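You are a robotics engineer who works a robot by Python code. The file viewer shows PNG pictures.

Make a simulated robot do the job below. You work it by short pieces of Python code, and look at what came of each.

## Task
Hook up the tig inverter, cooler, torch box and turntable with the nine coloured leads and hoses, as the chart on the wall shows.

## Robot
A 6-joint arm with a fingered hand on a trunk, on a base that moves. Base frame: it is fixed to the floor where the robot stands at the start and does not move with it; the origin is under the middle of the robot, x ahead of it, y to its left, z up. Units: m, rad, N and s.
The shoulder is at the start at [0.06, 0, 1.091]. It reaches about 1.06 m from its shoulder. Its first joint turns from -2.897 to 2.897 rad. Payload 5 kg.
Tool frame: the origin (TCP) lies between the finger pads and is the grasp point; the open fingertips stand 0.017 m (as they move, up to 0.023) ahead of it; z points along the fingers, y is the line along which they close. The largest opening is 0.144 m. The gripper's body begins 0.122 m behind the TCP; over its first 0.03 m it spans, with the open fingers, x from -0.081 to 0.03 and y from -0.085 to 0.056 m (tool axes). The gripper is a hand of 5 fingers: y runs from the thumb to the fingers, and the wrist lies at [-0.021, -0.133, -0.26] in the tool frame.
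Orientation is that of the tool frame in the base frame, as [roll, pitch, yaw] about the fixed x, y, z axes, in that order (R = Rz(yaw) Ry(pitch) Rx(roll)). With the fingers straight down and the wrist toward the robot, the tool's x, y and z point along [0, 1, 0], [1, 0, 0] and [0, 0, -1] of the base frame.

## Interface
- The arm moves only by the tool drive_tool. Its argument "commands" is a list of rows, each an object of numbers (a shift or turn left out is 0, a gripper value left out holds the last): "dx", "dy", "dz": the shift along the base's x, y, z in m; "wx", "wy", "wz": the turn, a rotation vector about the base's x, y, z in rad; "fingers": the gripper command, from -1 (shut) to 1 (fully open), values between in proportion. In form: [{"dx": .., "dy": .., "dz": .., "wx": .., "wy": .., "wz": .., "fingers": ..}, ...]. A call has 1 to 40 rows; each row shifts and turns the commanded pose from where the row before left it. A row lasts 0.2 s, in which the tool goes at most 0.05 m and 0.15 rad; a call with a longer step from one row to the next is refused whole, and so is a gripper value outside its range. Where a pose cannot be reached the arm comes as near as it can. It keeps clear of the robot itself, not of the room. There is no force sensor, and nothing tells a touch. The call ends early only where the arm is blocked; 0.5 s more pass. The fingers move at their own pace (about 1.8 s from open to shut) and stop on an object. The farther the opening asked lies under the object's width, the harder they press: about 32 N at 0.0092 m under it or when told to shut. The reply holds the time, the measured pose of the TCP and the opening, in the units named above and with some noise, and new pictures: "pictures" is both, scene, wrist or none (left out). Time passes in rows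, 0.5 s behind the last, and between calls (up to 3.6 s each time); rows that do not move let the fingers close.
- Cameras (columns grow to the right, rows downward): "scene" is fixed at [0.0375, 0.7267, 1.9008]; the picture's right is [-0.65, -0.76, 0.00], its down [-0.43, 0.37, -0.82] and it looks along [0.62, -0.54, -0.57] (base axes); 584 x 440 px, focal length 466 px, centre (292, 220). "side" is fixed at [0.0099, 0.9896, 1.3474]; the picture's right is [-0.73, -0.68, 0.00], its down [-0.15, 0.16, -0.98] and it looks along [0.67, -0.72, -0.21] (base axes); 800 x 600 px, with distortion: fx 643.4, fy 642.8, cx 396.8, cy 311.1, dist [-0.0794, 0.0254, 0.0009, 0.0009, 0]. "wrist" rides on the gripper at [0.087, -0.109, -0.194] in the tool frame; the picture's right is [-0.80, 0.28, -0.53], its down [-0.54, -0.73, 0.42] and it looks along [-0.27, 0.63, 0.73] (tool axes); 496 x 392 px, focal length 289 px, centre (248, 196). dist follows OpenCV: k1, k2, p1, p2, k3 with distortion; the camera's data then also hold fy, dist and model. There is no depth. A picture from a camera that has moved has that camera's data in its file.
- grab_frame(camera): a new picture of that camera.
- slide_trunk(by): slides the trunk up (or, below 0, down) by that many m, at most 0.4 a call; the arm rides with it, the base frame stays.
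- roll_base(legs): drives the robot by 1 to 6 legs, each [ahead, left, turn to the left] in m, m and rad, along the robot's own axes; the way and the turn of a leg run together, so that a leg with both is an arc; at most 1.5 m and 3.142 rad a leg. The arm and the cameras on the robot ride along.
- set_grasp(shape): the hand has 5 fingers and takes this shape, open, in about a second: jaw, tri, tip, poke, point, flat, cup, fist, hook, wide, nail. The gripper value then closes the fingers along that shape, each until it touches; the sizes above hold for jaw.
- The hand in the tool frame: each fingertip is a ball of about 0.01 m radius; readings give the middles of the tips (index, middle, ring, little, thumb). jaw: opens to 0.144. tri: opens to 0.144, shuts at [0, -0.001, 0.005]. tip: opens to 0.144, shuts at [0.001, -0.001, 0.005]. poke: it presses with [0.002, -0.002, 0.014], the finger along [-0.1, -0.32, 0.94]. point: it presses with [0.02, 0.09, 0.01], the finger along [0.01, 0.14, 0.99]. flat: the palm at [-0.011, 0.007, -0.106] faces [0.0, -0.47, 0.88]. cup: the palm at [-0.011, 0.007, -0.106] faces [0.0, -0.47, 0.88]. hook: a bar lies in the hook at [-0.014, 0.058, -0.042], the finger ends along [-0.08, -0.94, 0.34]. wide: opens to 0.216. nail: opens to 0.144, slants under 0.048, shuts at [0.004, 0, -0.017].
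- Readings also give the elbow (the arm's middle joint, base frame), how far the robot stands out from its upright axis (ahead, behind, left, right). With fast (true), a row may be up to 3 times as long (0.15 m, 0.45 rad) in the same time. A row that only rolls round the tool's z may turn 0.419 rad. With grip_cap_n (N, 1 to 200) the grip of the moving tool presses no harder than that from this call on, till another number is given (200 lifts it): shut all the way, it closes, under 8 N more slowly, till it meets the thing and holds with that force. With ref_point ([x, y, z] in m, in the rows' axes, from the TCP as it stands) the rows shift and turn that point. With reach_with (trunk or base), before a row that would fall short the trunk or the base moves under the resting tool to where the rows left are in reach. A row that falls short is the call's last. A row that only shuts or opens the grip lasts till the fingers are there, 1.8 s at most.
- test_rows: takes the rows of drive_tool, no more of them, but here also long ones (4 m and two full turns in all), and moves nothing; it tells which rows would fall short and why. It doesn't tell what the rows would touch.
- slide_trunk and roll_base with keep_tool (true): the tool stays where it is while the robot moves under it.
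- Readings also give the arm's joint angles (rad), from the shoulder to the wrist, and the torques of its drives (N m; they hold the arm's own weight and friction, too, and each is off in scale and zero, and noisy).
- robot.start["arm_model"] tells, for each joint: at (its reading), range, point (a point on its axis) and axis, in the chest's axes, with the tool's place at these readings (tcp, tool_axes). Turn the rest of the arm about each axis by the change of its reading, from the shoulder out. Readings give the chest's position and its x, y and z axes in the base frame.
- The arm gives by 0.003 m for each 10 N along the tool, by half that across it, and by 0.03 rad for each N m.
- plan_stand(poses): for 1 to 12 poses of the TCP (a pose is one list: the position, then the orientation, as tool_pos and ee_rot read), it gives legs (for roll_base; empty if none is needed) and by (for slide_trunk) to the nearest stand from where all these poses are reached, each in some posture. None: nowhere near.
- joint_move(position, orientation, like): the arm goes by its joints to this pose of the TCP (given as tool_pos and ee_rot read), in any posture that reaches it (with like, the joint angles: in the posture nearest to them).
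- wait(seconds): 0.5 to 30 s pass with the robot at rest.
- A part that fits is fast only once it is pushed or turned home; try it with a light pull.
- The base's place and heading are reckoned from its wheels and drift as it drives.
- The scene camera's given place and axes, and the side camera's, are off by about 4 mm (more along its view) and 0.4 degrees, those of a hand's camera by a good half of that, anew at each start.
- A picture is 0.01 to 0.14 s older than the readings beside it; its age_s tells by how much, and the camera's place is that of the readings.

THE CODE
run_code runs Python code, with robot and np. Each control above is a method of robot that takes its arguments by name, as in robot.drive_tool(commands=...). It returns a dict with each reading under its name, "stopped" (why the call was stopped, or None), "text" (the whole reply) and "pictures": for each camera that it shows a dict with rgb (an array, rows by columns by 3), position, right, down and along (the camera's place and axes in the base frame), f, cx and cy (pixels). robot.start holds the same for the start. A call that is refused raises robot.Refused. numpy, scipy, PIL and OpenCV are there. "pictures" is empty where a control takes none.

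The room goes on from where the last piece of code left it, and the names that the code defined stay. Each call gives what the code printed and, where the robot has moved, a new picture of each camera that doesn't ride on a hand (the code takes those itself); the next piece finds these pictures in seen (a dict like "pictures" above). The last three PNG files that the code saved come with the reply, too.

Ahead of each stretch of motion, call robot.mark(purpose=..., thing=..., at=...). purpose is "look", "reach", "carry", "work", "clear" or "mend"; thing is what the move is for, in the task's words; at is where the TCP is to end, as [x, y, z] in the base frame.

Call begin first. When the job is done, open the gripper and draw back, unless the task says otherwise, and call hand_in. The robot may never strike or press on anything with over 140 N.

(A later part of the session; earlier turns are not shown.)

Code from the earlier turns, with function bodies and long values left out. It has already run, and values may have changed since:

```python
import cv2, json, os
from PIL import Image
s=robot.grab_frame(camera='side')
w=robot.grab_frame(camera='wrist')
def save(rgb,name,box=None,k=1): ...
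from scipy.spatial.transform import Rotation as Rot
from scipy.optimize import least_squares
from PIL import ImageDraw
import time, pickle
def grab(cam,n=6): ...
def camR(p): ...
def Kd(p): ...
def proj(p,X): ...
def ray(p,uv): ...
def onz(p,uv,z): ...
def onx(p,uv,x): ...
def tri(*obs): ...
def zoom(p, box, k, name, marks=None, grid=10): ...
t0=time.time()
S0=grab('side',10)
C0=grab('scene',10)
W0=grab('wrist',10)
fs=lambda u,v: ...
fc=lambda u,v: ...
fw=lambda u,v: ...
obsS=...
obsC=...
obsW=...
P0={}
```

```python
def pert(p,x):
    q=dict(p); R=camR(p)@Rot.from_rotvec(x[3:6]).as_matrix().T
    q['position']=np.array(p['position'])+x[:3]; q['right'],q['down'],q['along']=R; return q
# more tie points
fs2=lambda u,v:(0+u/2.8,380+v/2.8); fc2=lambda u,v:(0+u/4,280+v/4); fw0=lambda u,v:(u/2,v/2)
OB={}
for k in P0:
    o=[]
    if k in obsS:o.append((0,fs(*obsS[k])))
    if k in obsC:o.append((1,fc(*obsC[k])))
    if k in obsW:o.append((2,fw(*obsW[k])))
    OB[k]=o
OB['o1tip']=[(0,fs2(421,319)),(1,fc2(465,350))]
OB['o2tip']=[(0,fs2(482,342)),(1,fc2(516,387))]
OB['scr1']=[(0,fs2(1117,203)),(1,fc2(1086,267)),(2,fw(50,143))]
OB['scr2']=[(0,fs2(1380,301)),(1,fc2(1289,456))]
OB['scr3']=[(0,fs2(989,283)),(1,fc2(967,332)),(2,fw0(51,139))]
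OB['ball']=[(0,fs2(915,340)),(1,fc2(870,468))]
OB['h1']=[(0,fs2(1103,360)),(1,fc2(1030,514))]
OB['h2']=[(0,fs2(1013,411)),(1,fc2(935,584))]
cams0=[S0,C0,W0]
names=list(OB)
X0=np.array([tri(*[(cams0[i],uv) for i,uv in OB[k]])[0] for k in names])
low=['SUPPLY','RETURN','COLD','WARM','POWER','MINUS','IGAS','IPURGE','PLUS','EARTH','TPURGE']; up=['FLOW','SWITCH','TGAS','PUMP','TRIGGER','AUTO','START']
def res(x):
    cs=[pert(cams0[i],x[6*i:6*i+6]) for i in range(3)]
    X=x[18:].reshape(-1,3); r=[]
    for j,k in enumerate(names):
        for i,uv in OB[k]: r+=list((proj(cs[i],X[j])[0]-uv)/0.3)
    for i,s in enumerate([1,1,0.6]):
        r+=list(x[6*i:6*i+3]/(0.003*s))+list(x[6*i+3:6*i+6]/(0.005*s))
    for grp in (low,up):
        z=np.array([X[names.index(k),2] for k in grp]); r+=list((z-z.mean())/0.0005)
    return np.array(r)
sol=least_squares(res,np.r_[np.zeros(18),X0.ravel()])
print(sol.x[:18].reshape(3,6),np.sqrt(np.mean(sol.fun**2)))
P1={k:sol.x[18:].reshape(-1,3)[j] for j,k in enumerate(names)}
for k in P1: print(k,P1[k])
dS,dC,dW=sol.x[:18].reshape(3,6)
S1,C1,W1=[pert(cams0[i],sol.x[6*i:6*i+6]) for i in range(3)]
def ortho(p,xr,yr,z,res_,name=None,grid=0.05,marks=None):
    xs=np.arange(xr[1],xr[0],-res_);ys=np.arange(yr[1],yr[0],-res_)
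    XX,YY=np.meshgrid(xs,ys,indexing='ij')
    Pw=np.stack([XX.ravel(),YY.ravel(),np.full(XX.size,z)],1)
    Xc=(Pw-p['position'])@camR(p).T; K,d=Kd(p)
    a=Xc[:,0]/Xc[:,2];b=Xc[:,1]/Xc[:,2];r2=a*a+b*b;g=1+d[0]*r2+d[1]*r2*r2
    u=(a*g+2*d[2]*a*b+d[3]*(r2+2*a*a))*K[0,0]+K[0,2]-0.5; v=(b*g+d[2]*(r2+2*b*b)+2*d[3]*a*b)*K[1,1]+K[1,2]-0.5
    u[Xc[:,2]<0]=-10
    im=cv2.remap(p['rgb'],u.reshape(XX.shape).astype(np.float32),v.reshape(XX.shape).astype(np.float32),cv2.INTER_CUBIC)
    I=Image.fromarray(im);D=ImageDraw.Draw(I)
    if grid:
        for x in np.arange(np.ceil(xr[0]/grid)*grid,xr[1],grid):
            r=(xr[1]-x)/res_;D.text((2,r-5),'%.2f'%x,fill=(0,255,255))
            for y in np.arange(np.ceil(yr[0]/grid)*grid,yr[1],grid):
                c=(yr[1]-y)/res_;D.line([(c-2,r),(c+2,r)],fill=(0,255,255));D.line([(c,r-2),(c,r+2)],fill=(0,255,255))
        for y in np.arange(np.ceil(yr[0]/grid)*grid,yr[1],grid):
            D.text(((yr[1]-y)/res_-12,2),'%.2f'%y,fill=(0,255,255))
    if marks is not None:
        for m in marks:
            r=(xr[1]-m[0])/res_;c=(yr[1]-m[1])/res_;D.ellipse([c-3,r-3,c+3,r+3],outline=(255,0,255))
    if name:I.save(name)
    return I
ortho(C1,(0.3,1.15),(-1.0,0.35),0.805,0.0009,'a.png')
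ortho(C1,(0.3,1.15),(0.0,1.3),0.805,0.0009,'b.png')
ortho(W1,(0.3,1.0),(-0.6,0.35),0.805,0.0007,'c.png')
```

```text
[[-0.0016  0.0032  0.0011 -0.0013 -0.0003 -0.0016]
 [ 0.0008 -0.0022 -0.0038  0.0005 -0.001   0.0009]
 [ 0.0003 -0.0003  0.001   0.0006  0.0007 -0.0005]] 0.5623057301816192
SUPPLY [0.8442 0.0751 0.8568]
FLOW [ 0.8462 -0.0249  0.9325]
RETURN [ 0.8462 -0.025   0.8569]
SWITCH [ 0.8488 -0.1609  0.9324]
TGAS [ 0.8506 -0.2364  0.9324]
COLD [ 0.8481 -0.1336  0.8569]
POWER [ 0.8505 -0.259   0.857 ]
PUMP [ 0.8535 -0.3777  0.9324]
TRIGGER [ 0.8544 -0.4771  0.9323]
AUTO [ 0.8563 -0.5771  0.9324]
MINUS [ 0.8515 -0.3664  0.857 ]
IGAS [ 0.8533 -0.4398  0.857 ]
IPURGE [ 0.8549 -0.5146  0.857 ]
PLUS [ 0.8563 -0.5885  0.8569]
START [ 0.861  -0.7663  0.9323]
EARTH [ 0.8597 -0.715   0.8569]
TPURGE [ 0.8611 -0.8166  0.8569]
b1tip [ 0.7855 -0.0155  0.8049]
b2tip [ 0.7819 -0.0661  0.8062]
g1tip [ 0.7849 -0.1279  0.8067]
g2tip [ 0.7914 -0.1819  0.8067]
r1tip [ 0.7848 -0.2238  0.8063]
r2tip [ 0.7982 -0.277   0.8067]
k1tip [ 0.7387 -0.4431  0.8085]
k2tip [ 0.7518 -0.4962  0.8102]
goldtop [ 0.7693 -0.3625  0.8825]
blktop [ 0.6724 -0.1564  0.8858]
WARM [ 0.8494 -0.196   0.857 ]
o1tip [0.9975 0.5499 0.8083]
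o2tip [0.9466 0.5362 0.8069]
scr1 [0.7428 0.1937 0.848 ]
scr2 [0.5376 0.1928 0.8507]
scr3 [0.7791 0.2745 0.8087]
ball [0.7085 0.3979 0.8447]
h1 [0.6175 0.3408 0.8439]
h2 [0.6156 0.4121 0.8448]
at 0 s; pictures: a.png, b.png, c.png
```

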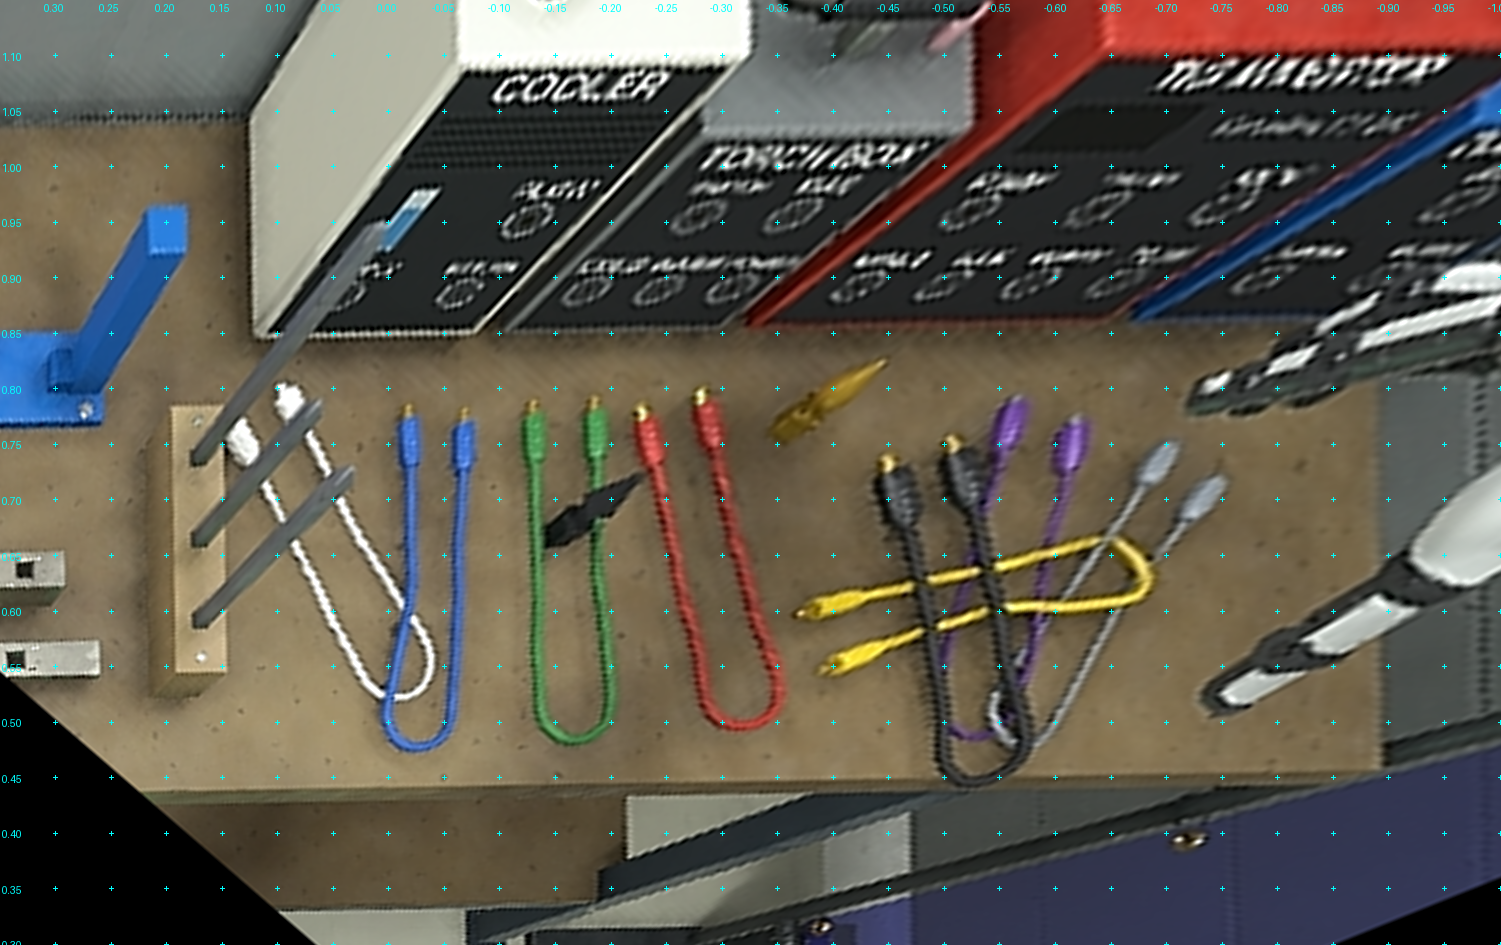

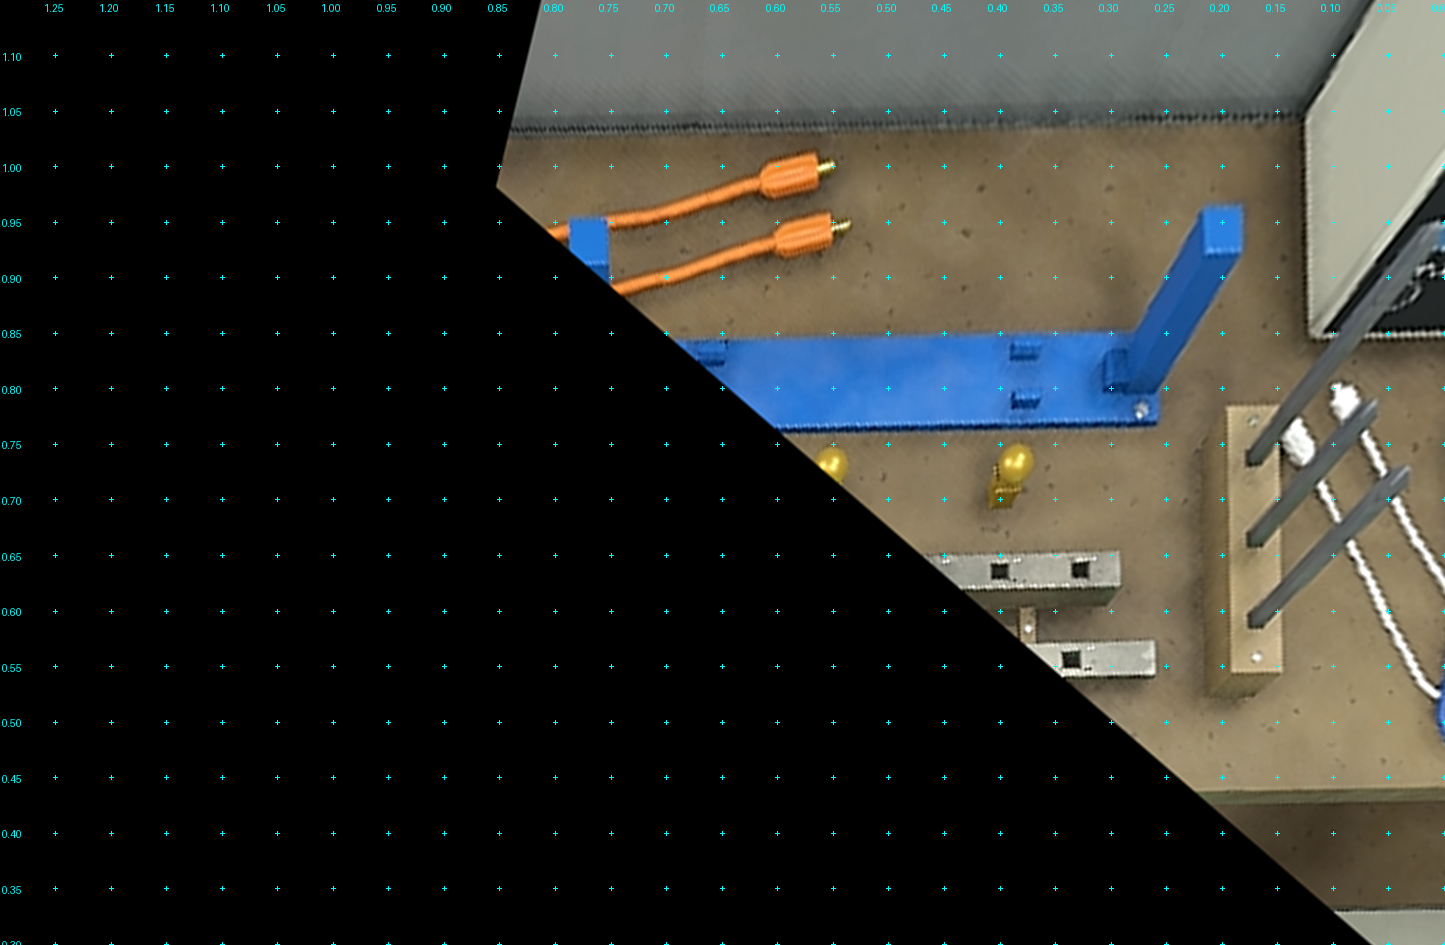

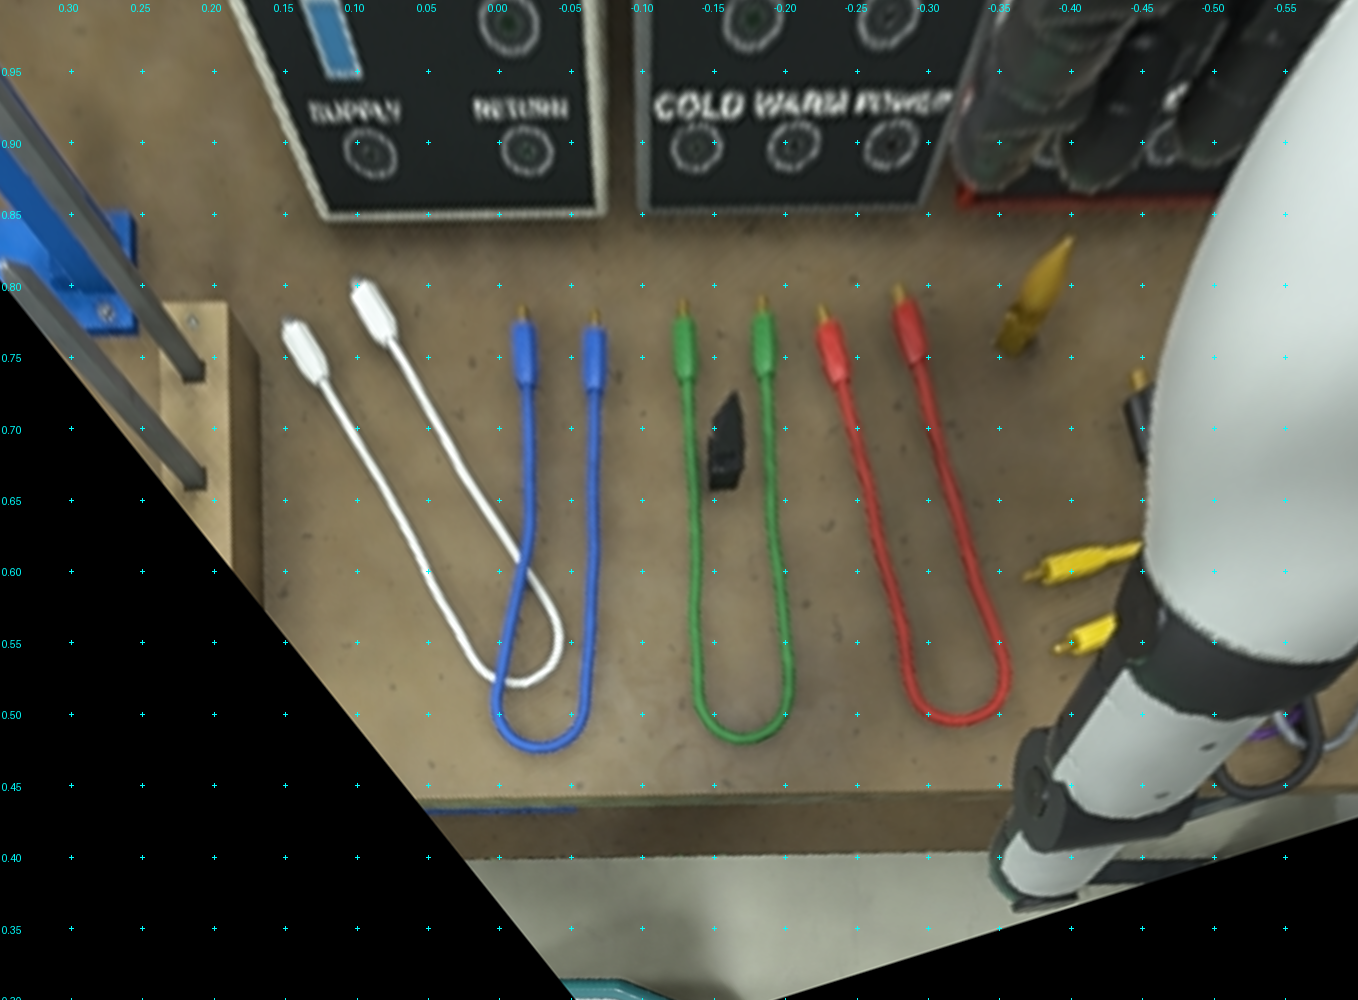

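```python
zoom(S1,(515,355,560,440),14,'a.png',grid=5)
zoom(S1,(0,90,300,370),4,'b.png')
zoom(C1,(400,100,584,440),4,'c.png')
AM=robot.start['arm_model']
def fk(q,chest=np.array([0.0003,-0.0001,1.0912]),CR=np.eye(3)):
    T=np.eye(4);pts=[]
    for i in range(7):
        p=np.array(AM['point'][i]);a=np.array(AM['axis'][i])
        pts.append(T[:3,:3]@p+T[:3,3])
        if np.linalg.norm(a)<0.5: continue
        R=Rot.from_rotvec(a/np.linalg.norm(a)*(q[i]-AM['at'][i])).as_matrix()
        M=np.eye(4);M[:3,:3]=R;M[:3,3]=p-R@p;T=T@M
    tcp=T[:3,:3]@np.array(AM['tcp'])+T[:3,3];Rt=T[:3,:3]@np.array(AM['tool_axes']).T
    return chest+CR@tcp,CR@Rt,chest+np.array(pts)@CR.T
print(fk(robot.start['joint angles']))
```

```text
(array([ 0.4174, -0.1882,  1.2312]), array([[ 0.0005,  1.    ,  0.0013],
       [ 1.    , -0.0005, -0.0002],
       [-0.0002,  0.0013, -1.    ]]), array([[ 0.0602, -0.0002,  0.9198],
       [ 0.0602, -0.0002,  1.0914],
       [ 0.03  ,  0.028 ,  1.1892],
       [-0.0142,  0.0693,  1.4325],
       [ 0.0802, -0.0191,  1.4779],
       [ 0.2837, -0.2094,  1.4912],
       [ 0.326 , -0.2094,  1.4353]]))
at 0 s; pictures: a.png, b.png, c.png
```

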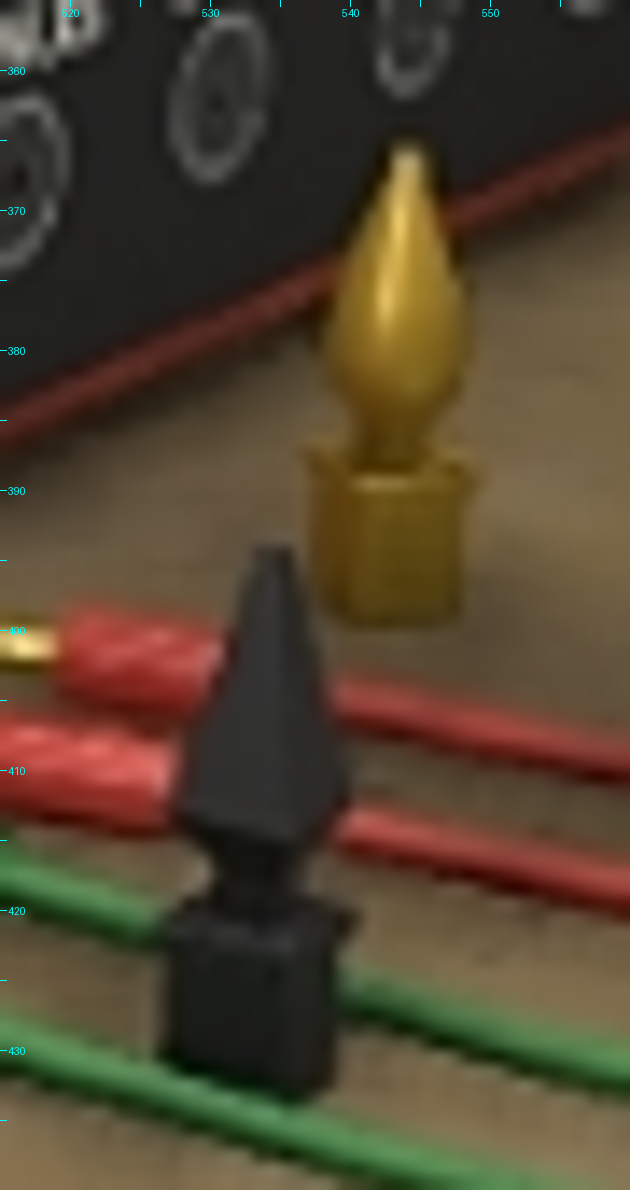

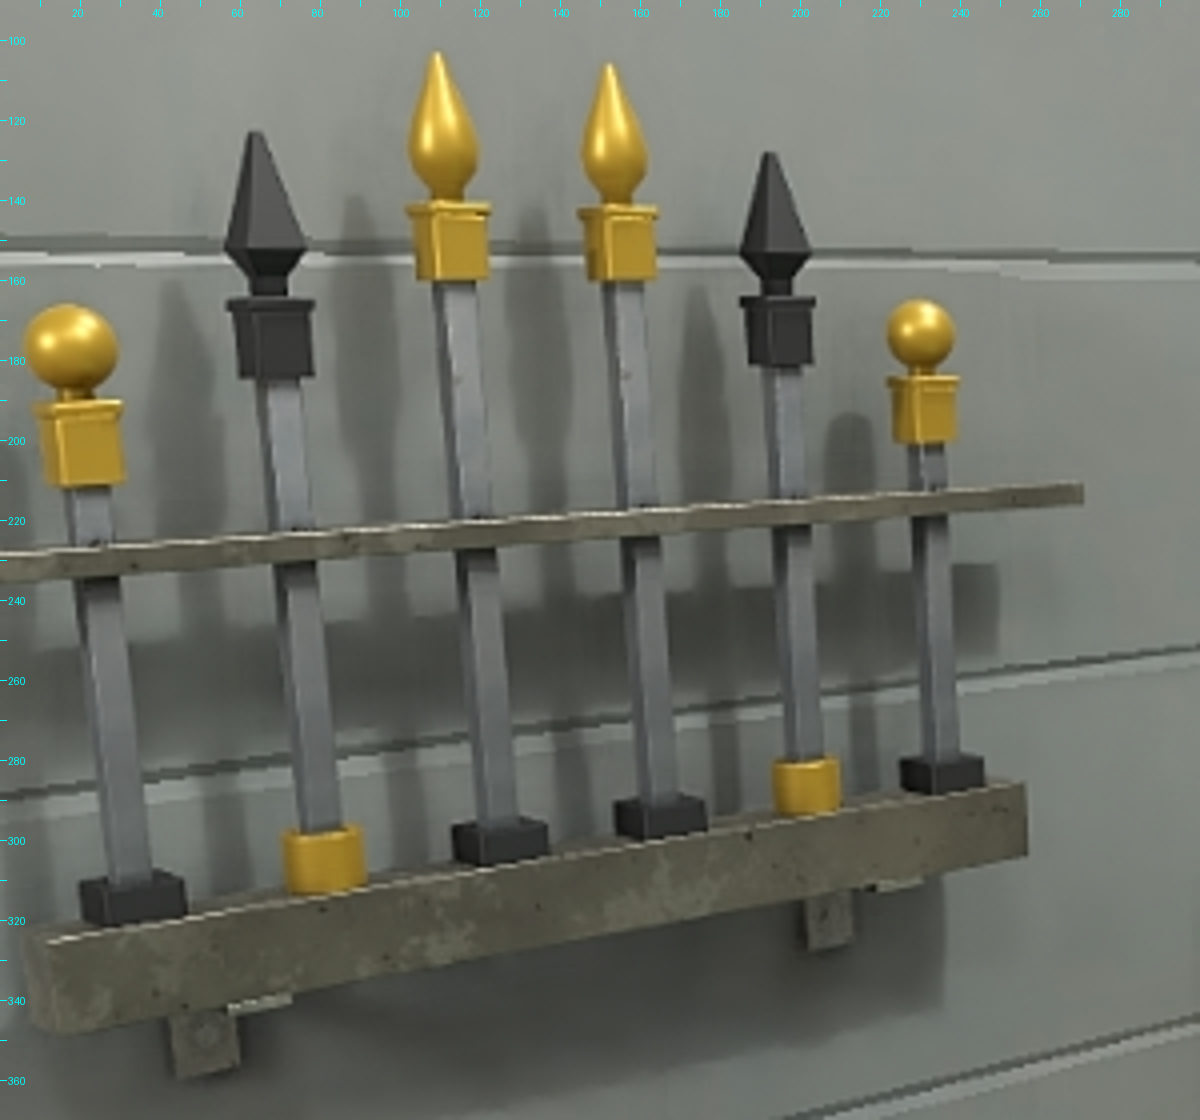

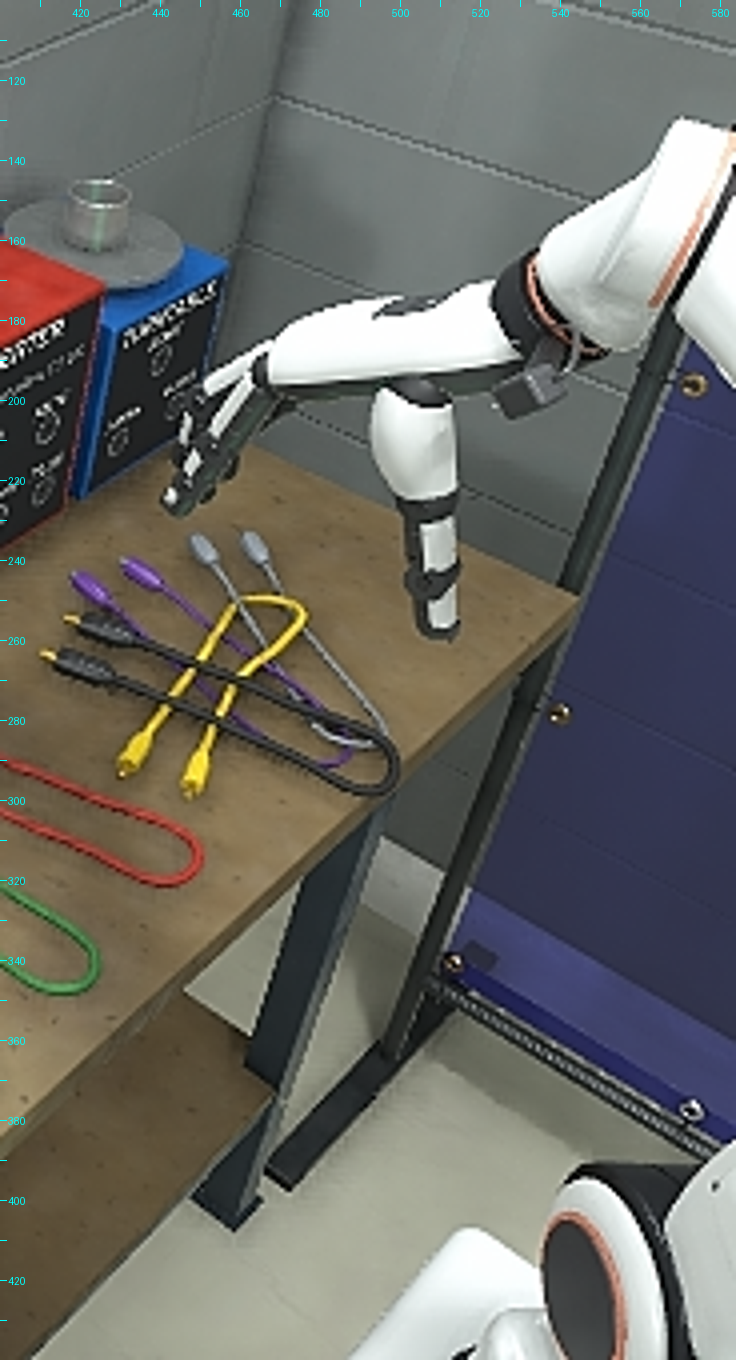

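```python
print('curtain',tri((C1,(573.3,196.3)),(S1,(767,156))),tri((C1,(540,278)),(S1,(752,299))),onz(C1,(470,395),0.0),onz(C1,(458,406),0.0))
robot.mark(purpose='reach',thing='black finial standing in the green hose',at=[0.672,-0.156,0.83])
r=robot.set_grasp(shape='tip')
print(r['text'])
Sa=grab('side',4);Ca=grab('scene',4);Wa=grab('wrist',4)
zoom(Sa,(590,50,800,280),5,'a.png')
zoom(Ca,(420,120,584,280),6,'b.png')
zoom(Wa,(0,0,496,392),2.5,'c.png',grid=20)
```

```text
curtain (array([ 0.2885, -0.26  ,  1.3809]), [0.0077, 0.0077]) (array([ 0.2984, -0.3019,  1.1214]), [0.0066, 0.0066]) [ 0.4915 -0.753  -0.    ] [ 0.4958 -0.6614  0.    ]
time: 0.9
tool_pos: [0.4183, -0.1883, 1.2296]
ee_rot: [3.14, 0.0, 1.57]
finger_gap: 0.1401
shape: tip
fingertips: [[0.0011, 0.0765, 0.0061], [-0.0131, -0.0054, -0.0604], [-0.0367, -0.0105, -0.0752], [-0.0522, -0.0133, -0.0789], [0.0001, -0.0824, 0.003]]
joint angles: [0.752, -0.4, 0.0, 1.925, 0.079, 1.365, -1.225]
joint torques: [-0.1, -10.34, 0.11, -16.81, 1.84, -0.63, -0.05]
elbow: [-0.0163, 0.0667, 1.431]
trunk travel left (down, up): [-0.5, 0.09]
robot x, y, heading: [-0.0023, -0.0013, 0.001]
stands out: [0.507, 0.319, 0.319, 0.319]
chest position: [0.0002, -0.0001, 1.0912]
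chest axes: [[1.0, 0.0, 0.0], [0.0, 1.0, -0.0001], [0.0, 0.0001, 1.0]]
at 1 s; pictures: scene, side, a.png, b.png, c.png
```

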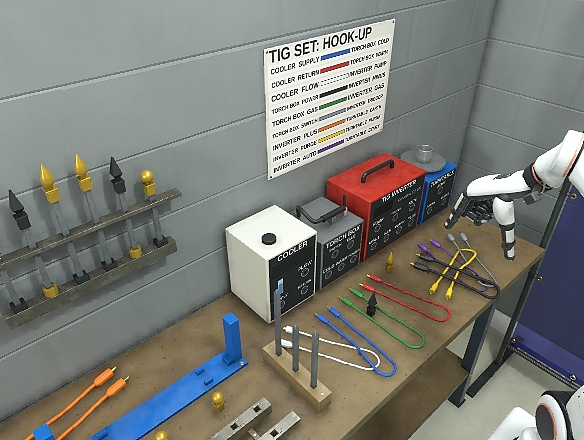

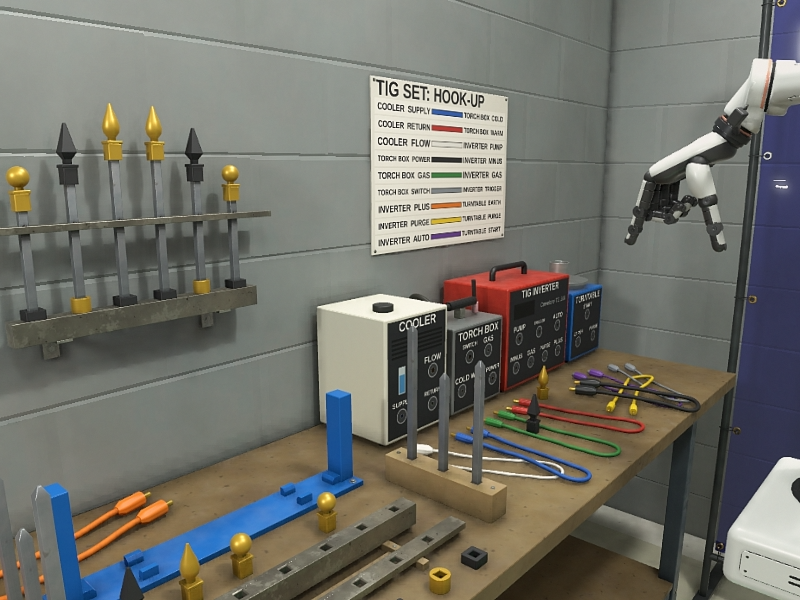

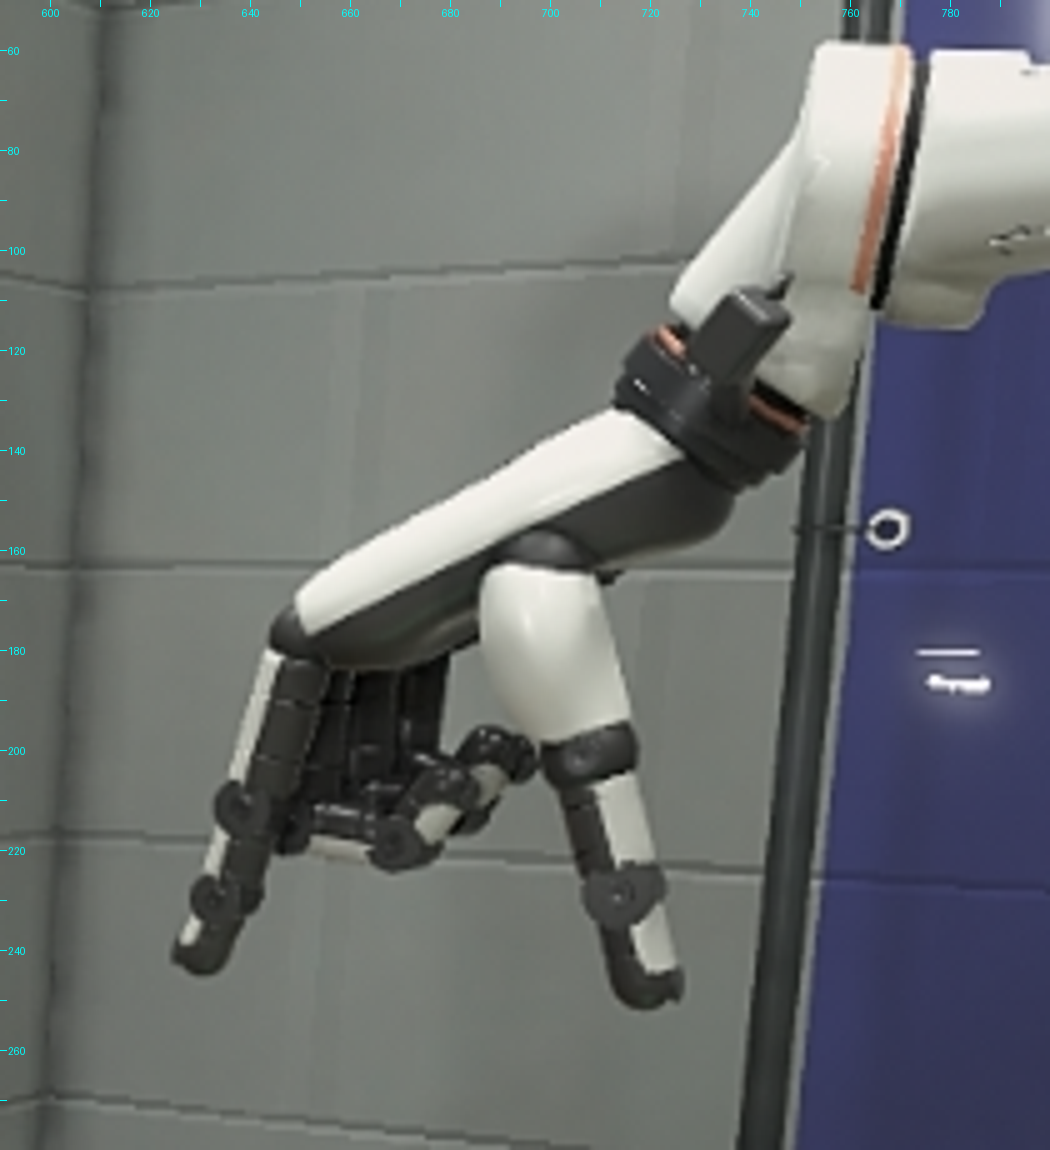

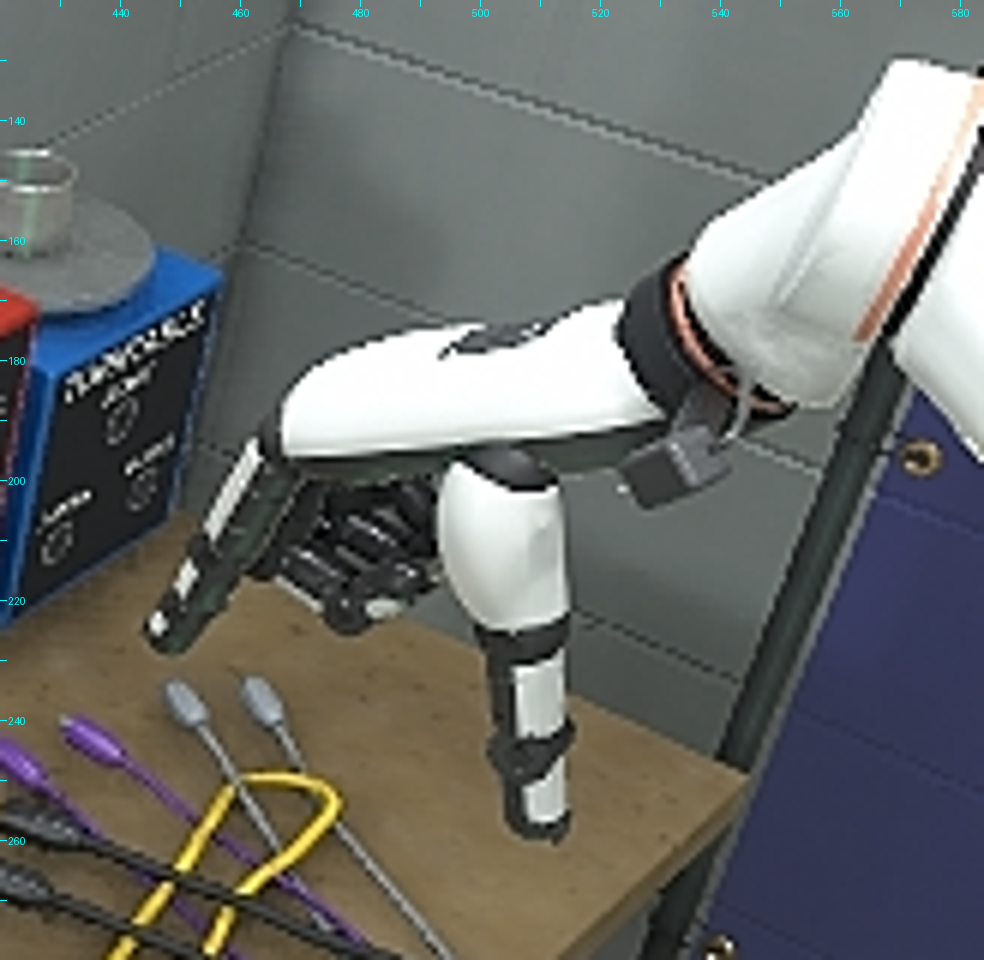

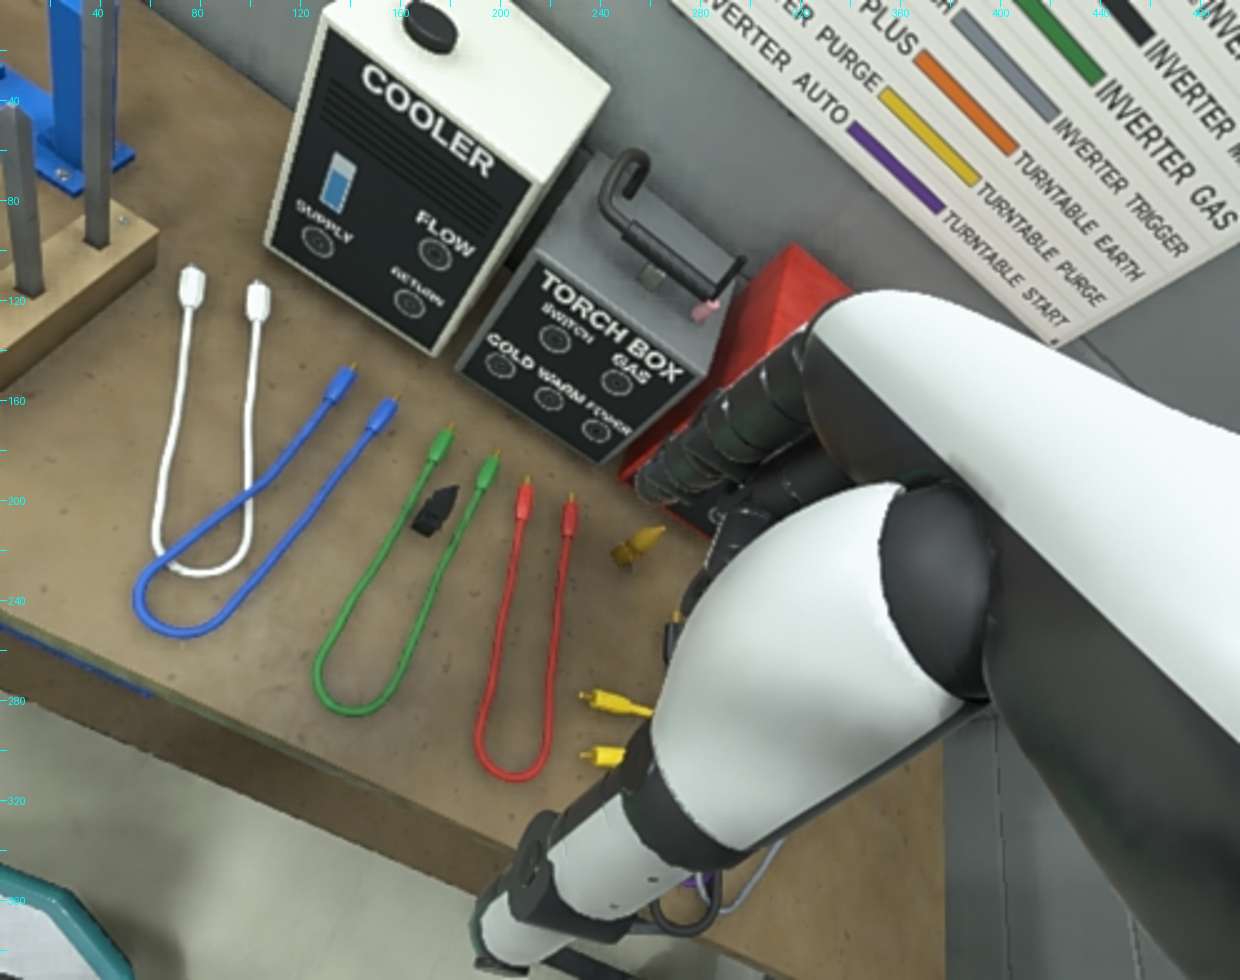

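```python
for n,a,b in [('rod1',fs(196,330),fc(134,594)),('rod2',fs(386,618),fc(228,772)),('rod3',fs(602,542),fc(328,806)),
  ('coolerFL',fs(38,312),fc(88,447)),('coolerFR',fs(400,212),fc(335,312)),('tboxFL',fs(440,362),fc(358,364)),('tboxFR',fs(733,277),fc(567,251)),
  ('invFL',fs(770,122),fc(602,160)),('invFR',fs(1132,33),fc(878,10)),('torchcap',fs(561,58),fc(472,123)),('post1',fs2(948,36),fc2(922,152)),('post2',fs2(156,303),fc2(173,608)),
  ('wallbarR',(257,286),(175,239)),('wallball',(230,173),(147,177)),('wallgold1',(109,103),(42,163)),('wallblk',(64,123),(9,189))]:
    print(n,*tri((S1,a),(C1,b)))
def Rt(yaw=0,tilt=30,roll=0):
    R0=np.diag([1.,-1,-1])
    return Rot.from_euler('z',yaw,degrees=True).as_matrix()@Rot.from_euler('x',roll,degrees=True).as_matrix()@Rot.from_euler('y',-tilt,degrees=True).as_matrix()@R0
JI=[0,1,3,4,5,6]
LO=np.array([AM['range'][i][0] for i in JI]);HI=np.array([AM['range'][i][1] for i in JI])
def ik(p,R,q0,chest):
    def f(x):
        q=np.zeros(7);q[JI]=x;t,Rr,_=fk(q,chest)
        return np.r_[t-p,0.3*Rot.from_matrix(Rr@R.T).as_rotvec()]
    s=least_squares(f,np.clip(np.array(q0)[JI],LO+1e-3,HI-1e-3),bounds=(LO,HI));q=np.zeros(7);q[JI]=s.x
    return q,np.linalg.norm(s.fun)
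def ikpath(poses,q0,chest,verbose=True):
    q=np.array(q0,float);p0,R0,_=fk(q,chest);out=[]
    for n,p,R in poses:
        rv=Rot.from_matrix(R@R0.T).as_rotvec();worst=0
        for s in np.linspace(0,1,7)[1:]:
            q,e=ik(p0+(np.array(p)-p0)*s,Rot.from_rotvec(rv*s).as_matrix()@R0,q,chest);worst=max(worst,e)
        p0,R0=np.array(p),R;out.append(q.copy())
        if verbose:print(n.ljust(8),q[JI].round(2),'err %.4f'%worst,'elbow',fk(q,chest)[2][3].round(2))
    return out
for base in [(0.08,-0.25),(0.0,0.0)]:
    print(base)
    ch=np.array([base[0],base[1],1.0912])
    ikpath([('blk',[0.672,-0.156,0.833],Rt(0)),('SUPPLY',[0.82,0.075,0.857],Rt(1,30,25)),('COLD',[0.82,-0.134,0.857],Rt(1)),('MINUS',[0.825,-0.366,0.857],Rt(1)),('TPURGE',[0.835,-0.817,0.857],Rt(1)),('park',[0.52,-0.82,0.833],Rt(0)),('e2',[0.70,-0.73,0.81],Rt(-35)),('y2',[0.558,-0.42,0.81],Rt(110)),('w2',[0.785,0.088,0.81],Rt(25))],robot.start['joint angles'],ch)
```

```text
rod1 [0.712  0.1933 1.0921] [0.0001, 0.0001]
rod2 [0.6416 0.1928 1.0217] [0.0003, 0.0003]
rod3 [0.5697 0.1935 1.0584] [0.0002, 0.0002]
coolerFL [0.8455 0.1184 1.0629] [0.0002, 0.0002]
coolerFR [ 0.8447 -0.069   1.0671] [0.0012, 0.0012]
tboxFL [ 0.8536 -0.1024  1.0049] [0.0008, 0.0008]
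tboxFR [ 0.8517 -0.2931  1.0055] [0.0, 0.0]
invFL [ 0.8544 -0.3217  1.0647] [0.0008, 0.0008]
invFR [ 0.856  -0.6278  1.0658] [0.0001, 0.0001]
torchcap [ 0.9129 -0.2568  1.0923] [0.0005, 0.0005]
post1 [0.8098 0.2772 0.9683] [0.0003, 0.0003]
post2 [0.7976 0.7602 0.971 ] [0.0009, 0.0009]
wallbarR [0.9988 0.3086 1.1405] [0.0015, 0.0015]
wallball [1.0005 0.3517 1.3469] [0.0008, 0.0008]
wallgold1 [1.005  0.5583 1.454 ] [0.0003, 0.0003]
wallblk [1.002  0.6298 1.4221] [0.0008, 0.0008]
(0.08, -0.25)
blk      [-0.54  0.5   2.11 -1.44  1.06  2.93] err 0.0000 elbow [ 0.32 -0.15  1.38]
SUPPLY   [-0.59  0.79  1.39 -0.88  0.98  2.55] err 0.0000 elbow [ 0.37 -0.1   1.31]
COLD     [-0.44  0.72  1.62 -1.36  1.13  2.57] err 0.0000 elbow [ 0.38 -0.14  1.33]
MINUS    [-0.03  0.62  1.81 -1.53  0.79  2.63] err 0.0000 elbow [ 0.38 -0.24  1.36]
TPURGE   [ 0.68  1.02  1.07 -0.78  0.39  1.53] err 0.0000 elbow [ 0.39 -0.45  1.24]
park     [ 1.03  0.58  1.87 -2.3   0.04  3.  ] err 0.0352 elbow [ 0.26 -0.44  1.37]
e2       [ 0.51  0.82  1.59 -1.48  0.86  2.61] err 0.0215 elbow [ 0.39 -0.39  1.3 ]
y2       [ 0.8   0.64  1.94 -1.82 -1.2   1.76] err 0.0409 elbow [ 0.31 -0.42  1.35]
w2       [-0.72  0.85  1.53  2.27 -1.01 -0.01] err 0.0000 elbow [ 0.36 -0.06  1.3 ]
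(0.0, 0.0)
blk      [ 0.05  0.54  2.05 -1.75  0.72  2.9 ] err 0.0000 elbow [ 0.27 -0.01  1.38]
SUPPLY   [-0.17  0.75  1.47 -0.75  0.71  2.23] err 0.0000 elbow [0.33 0.04 1.32]
COLD     [ 0.01  0.78  1.52 -1.39  0.81  2.42] err 0.0000 elbow [ 0.34 -0.    1.32]
MINUS    [ 0.37  0.9   1.29 -1.23  0.56  2.11] err 0.0000 elbow [ 0.34 -0.11  1.28]
TPURGE   [ 0.83  1.53  0.21 -0.43  0.48  1.03] err 0.1367 elbow [ 0.3  -0.26  1.07]
park     [ 1.15  1.61  0.03 -0.04  0.84  0.29] err 0.1066 elbow [ 0.2  -0.32  1.04]
e2       [ 0.74  1.56  0.21 -1.03  1.03  1.68] err 0.0281 elbow [ 0.32 -0.24  1.06]
y2       [ 0.96  1.27  0.73 -1.82 -1.8   2.37] err 0.0039 elbow [ 0.26 -0.29  1.16]
w2       [-0.27  0.75  1.73  1.81 -0.64 -0.09] err 0.0000 elbow [0.32 0.07 1.32]
at 1 s; pictures: none, as the robot has not moved
```

```python
AX=[np.array(a)/max(np.linalg.norm(a),1e-9) for a in AM['axis']];PT=[np.array(p) for p in AM['point']];Q0=np.array(AM['at'])
RT0=np.array(AM['tool_axes']).T;U,_,Vt=np.linalg.svd(RT0);RT0=U@Vt
WT=RT0.T@(PT[5]-np.array(AM['tcp']))
wrap=lambda a:(a+np.pi)%(2*np.pi)-np.pi
rot=lambda a,t:Rot.from_rotvec(a*t).as_matrix()
def sp1(a,u,v):
    u=u-a*(a@u);v=v-a*(a@v);return np.arctan2(a@np.cross(u,v),u@v)
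L1=np.linalg.norm(PT[3]-PT[1]);L2=np.linalg.norm(PT[5]-PT[3])
def ikc(p,R,chest,br):
    w=np.array(p)+R@WT-chest; d=w-PT[1]; D=np.linalg.norm(d)
    c=(L1**2+L2**2-D*D)/(2*L1*L2)
    if abs(c)>1: return None
    u=PT[1]-PT[3];v=PT[5]-PT[3];g0=np.arccos(u@v/L1/L2)
    d3=g0-np.arccos(c)
    w0=PT[3]+rot(AX[3],d3)@v-PT[1]
    d1=sp1(AX[0],np.cross(AX[1],[0,0,1.]),d)
    d2=sp1(AX[1],w0,rot(AX[0],-d1)@d)
    R3=rot(AX[0],d1)@rot(AX[1],d2)@rot(AX[3],d3)
    M=R3.T@R@RT0.T
    a,b,cx=AX[4],AX[5],AX[6];t=M@cx;ab=a@b
    al=(ab*(b@cx)-a@t)/(ab*ab-1);be=(ab*(a@t)-b@cx)/(ab*ab-1);n=np.cross(a,b)
    g2=(1-al*al-be*be-2*al*be*ab)/(n@n)
    if g2<0:return None
    for s in(1,-1):
        z=al*a+be*b+s*np.sqrt(g2)*n
        d5=sp1(b,cx,z);d4=sp1(a,z,t)
        N=(rot(a,d4)@rot(b,d5)).T@M;e=np.cross(cx,[0,1.,0]);d6=sp1(cx,e,N@e)
        q=wrap(Q0+np.array([d1,d2,0,d3,d4,d5,d6]))
        if q[5]*br>=0:return q
    return q
print(ikc(*fk(Q0)[:2],np.array([0.0003,-0.0001,1.0912]),1),Q0,L1,L2,WT)
PS=[('blk',[0.672,-0.156,0.833],Rt(0)),('gold',[0.769,-0.36,0.833],Rt(15)),('park',[0.52,-0.82,0.833],Rt(0)),('SUPPLY',[0.82,0.075,0.857],Rt(1,30,25)),('b1',[0.75,-0.017,0.81],Rt(1,30,10)),('COLD',[0.82,-0.134,0.857],Rt(1)),('SWITCH',[0.82,-0.16,0.932],Rt(1)),('MINUS',[0.825,-0.366,0.857],Rt(1)),('k2',[0.72,-0.51,0.81],Rt(14)),('PLUS',[0.83,-0.59,0.857],Rt(1)),('START',[0.835,-0.766,0.932],Rt(1)),('TPURGE',[0.835,-0.817,0.857],Rt(1)),('e2',[0.70,-0.73,0.81],Rt(-35)),('y2',[0.558,-0.42,0.81],Rt(110)),('y2h',[0.65,-0.5,0.9],Rt(55)),('w2',[0.785,0.088,0.81],Rt(25,30,15))]
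for base in [(0.06,-0.25,1.0912),(0.06,-0.3,1.0),(0.06,-0.25,1.18)]:
    print(base);ch=np.array(base)
    for n,p,R in PS:
        a,b=ikc(p,R,ch,1),ikc(p,R,ch,-1)
        print(n.ljust(7),None if a is None else a[JI].round(2),None if b is None else b[4:].round(2))
```

```text
[ 0.7518 -0.3988  0.      1.924   0.0793  1.3657 -1.2274] [ 0.7517 -0.3988  0.      1.9241  0.0792  1.3657 -1.2273] 0.355945065986312 0.41216275911343564 [-0.0213 -0.1333 -0.2601]
(0.06, -0.25, 1.0912)
blk     [-0.51  0.54  2.05 -1.44  1.06  2.89] [ 2.27 -1.06  0.32]
gold    [ 0.04  0.55  2.02 -1.93  0.56  2.95] [ 1.5  -0.56  0.1 ]
park    [ 1.05  0.61  1.92  2.85  0.22 -2.24] [-0.18 -0.22  1.01]
SUPPLY  [-0.57  0.84  1.31 -0.86  1.    2.5 ] [ 2.81 -1.   -0.11]
b1      [-0.59  0.76  1.63 -1.19  1.04  2.74] [ 2.51 -1.04  0.15]
COLD    [-0.42  0.76  1.55 -1.34  1.14  2.52] [ 2.42 -1.14  0.  ]
SWITCH  [-0.38  0.62  1.58 -1.31  1.18  2.38] [ 2.48 -1.18 -0.12]
MINUS   [-0.03  0.66  1.74 -1.49  0.79  2.58] [ 2.07 -0.79 -0.15]
k2      [ 0.37  0.58  2.07 -2.48  0.44 -2.97] [ 0.89 -0.44  0.39]
PLUS    [ 0.36  0.75  1.57 -1.46  0.51  2.39] [ 1.94 -0.51 -0.49]
START   [ 0.6   0.87  1.14 -0.79  0.5   1.51] [ 2.61 -0.51 -1.37]
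TPURGE  [ 0.66  1.08  0.97 -0.74  0.44  1.47] [ 2.62 -0.44 -1.45]
e2      [ 0.49  0.86  1.52 -1.44  0.89  2.56] [ 2.17 -0.89 -0.12]
y2      [ 0.77  0.67  1.89  0.67  1.2  -2.01] [-1.82 -1.2   1.79]
y2h     [ 0.72  0.35  2.11  1.42  0.56 -1.47] [-1.43 -0.56  1.96]
w2      [-0.6   0.81  1.53 -1.09  0.73  2.48] [ 2.43 -0.73 -0.28]
(0.06, -0.3, 1.0)
blk     [-0.6   0.4   1.96 -1.32  1.26  2.62] [ 2.52 -1.26  0.18]
gold    [-0.06  0.36  2.02 -1.53  0.64  2.54] [ 1.94 -0.64 -0.28]
park    [ 0.99  0.33  2.06  3.02  0.07 -2.29] [-0.09 -0.07  0.88]
SUPPLY  [-0.63  0.82  1.11 -0.87  1.26  2.33] [ 2.97 -1.26 -0.11]
b1      [-0.66  0.68  1.51 -1.13  1.25  2.52] [ 2.7  -1.25  0.08]
COLD    [-0.5   0.68  1.43 -1.29  1.34  2.31] [ 2.6  -1.34 -0.08]
SWITCH  [-0.46  0.56  1.43 -1.28  1.4   2.16] [ 2.66 -1.4  -0.19]
MINUS   [-0.12  0.51  1.71 -1.33  0.95  2.34] [ 2.32 -0.95 -0.3 ]
k2      [ 0.27  0.34  2.13 -1.89  0.4   2.81] [ 1.45 -0.4  -0.14]
PLUS    [ 0.28  0.57  1.62 -1.25  0.63  2.14] [ 2.22 -0.63 -0.68]
START   [ 0.54  0.69  1.22 -0.78  0.64  1.44] [ 2.7  -0.64 -1.37]
TPURGE  [ 0.6   0.86  1.13 -0.76  0.53  1.47] [ 2.65 -0.53 -1.41]
e2      [ 0.41  0.65  1.62 -1.35  1.    2.42] [ 2.32 -1.   -0.18]
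y2      [ 0.7   0.41  2.02  0.63  1.24 -1.87] [-1.82 -1.24  1.96]
y2h     [ 0.63  0.1   2.16  1.09  0.52 -1.  ] [-1.79 -0.52  2.41]
w2      [-0.67  0.74  1.39 -0.98  0.94  2.25] [ 2.66 -0.95 -0.39]
(0.06, -0.25, 1.18)
blk     [-0.51  0.75  2.   -1.54  0.99  3.11] [ 2.13 -0.99  0.5 ]
gold    [ 0.04  0.76  1.97 -2.22  0.63 -3.05] [ 1.25 -0.63  0.42]
park    [ 1.05  0.81  1.86  2.91  0.39 -2.39] [-0.04 -0.39  0.95]
SUPPLY  [-0.57  0.98  1.29 -0.9   0.88  2.64] [ 2.7  -0.88 -0.04]
b1      [-0.59  0.94  1.58 -1.25  0.95  2.9 ] [ 2.39 -0.95  0.26]
COLD    [-0.42  0.93  1.51 -1.4   1.07  2.69] [ 2.31 -1.07  0.12]
SWITCH  [-0.38  0.77  1.59 -1.37  1.09  2.57] [ 2.36 -1.09  0.01]
MINUS   [-0.03  0.84  1.7  -1.66  0.76  2.81] [ 1.88 -0.76  0.07]
k2      [ 0.37  0.8   2.   -2.72  0.58 -2.78] [ 0.72 -0.58  0.66]
PLUS    [ 0.36  0.92  1.53 -1.73  0.49  2.7 ] [ 1.66 -0.49 -0.19]
START   [ 0.6   1.    1.15 -0.99  0.39  1.79] [ 2.35 -0.39 -1.15]
TPURGE  [ 0.66  1.23  0.91 -0.9   0.36  1.68] [ 2.42 -0.36 -1.29]
e2      [ 0.49  1.04  1.45 -1.54  0.85  2.72] [ 2.04 -0.85  0.03]
y2      [ 0.77  0.87  1.82  0.77  1.11 -2.13] [-1.77 -1.11  1.62]
y2h     [ 0.72  0.56  2.1   1.77  0.6  -1.88] [-1.07 -0.6   1.57]
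w2      [-0.6   0.98  1.48 -1.22  0.65  2.68] [ 2.26 -0.65 -0.12]
at 1 s; pictures: none, as the robot has not moved
```

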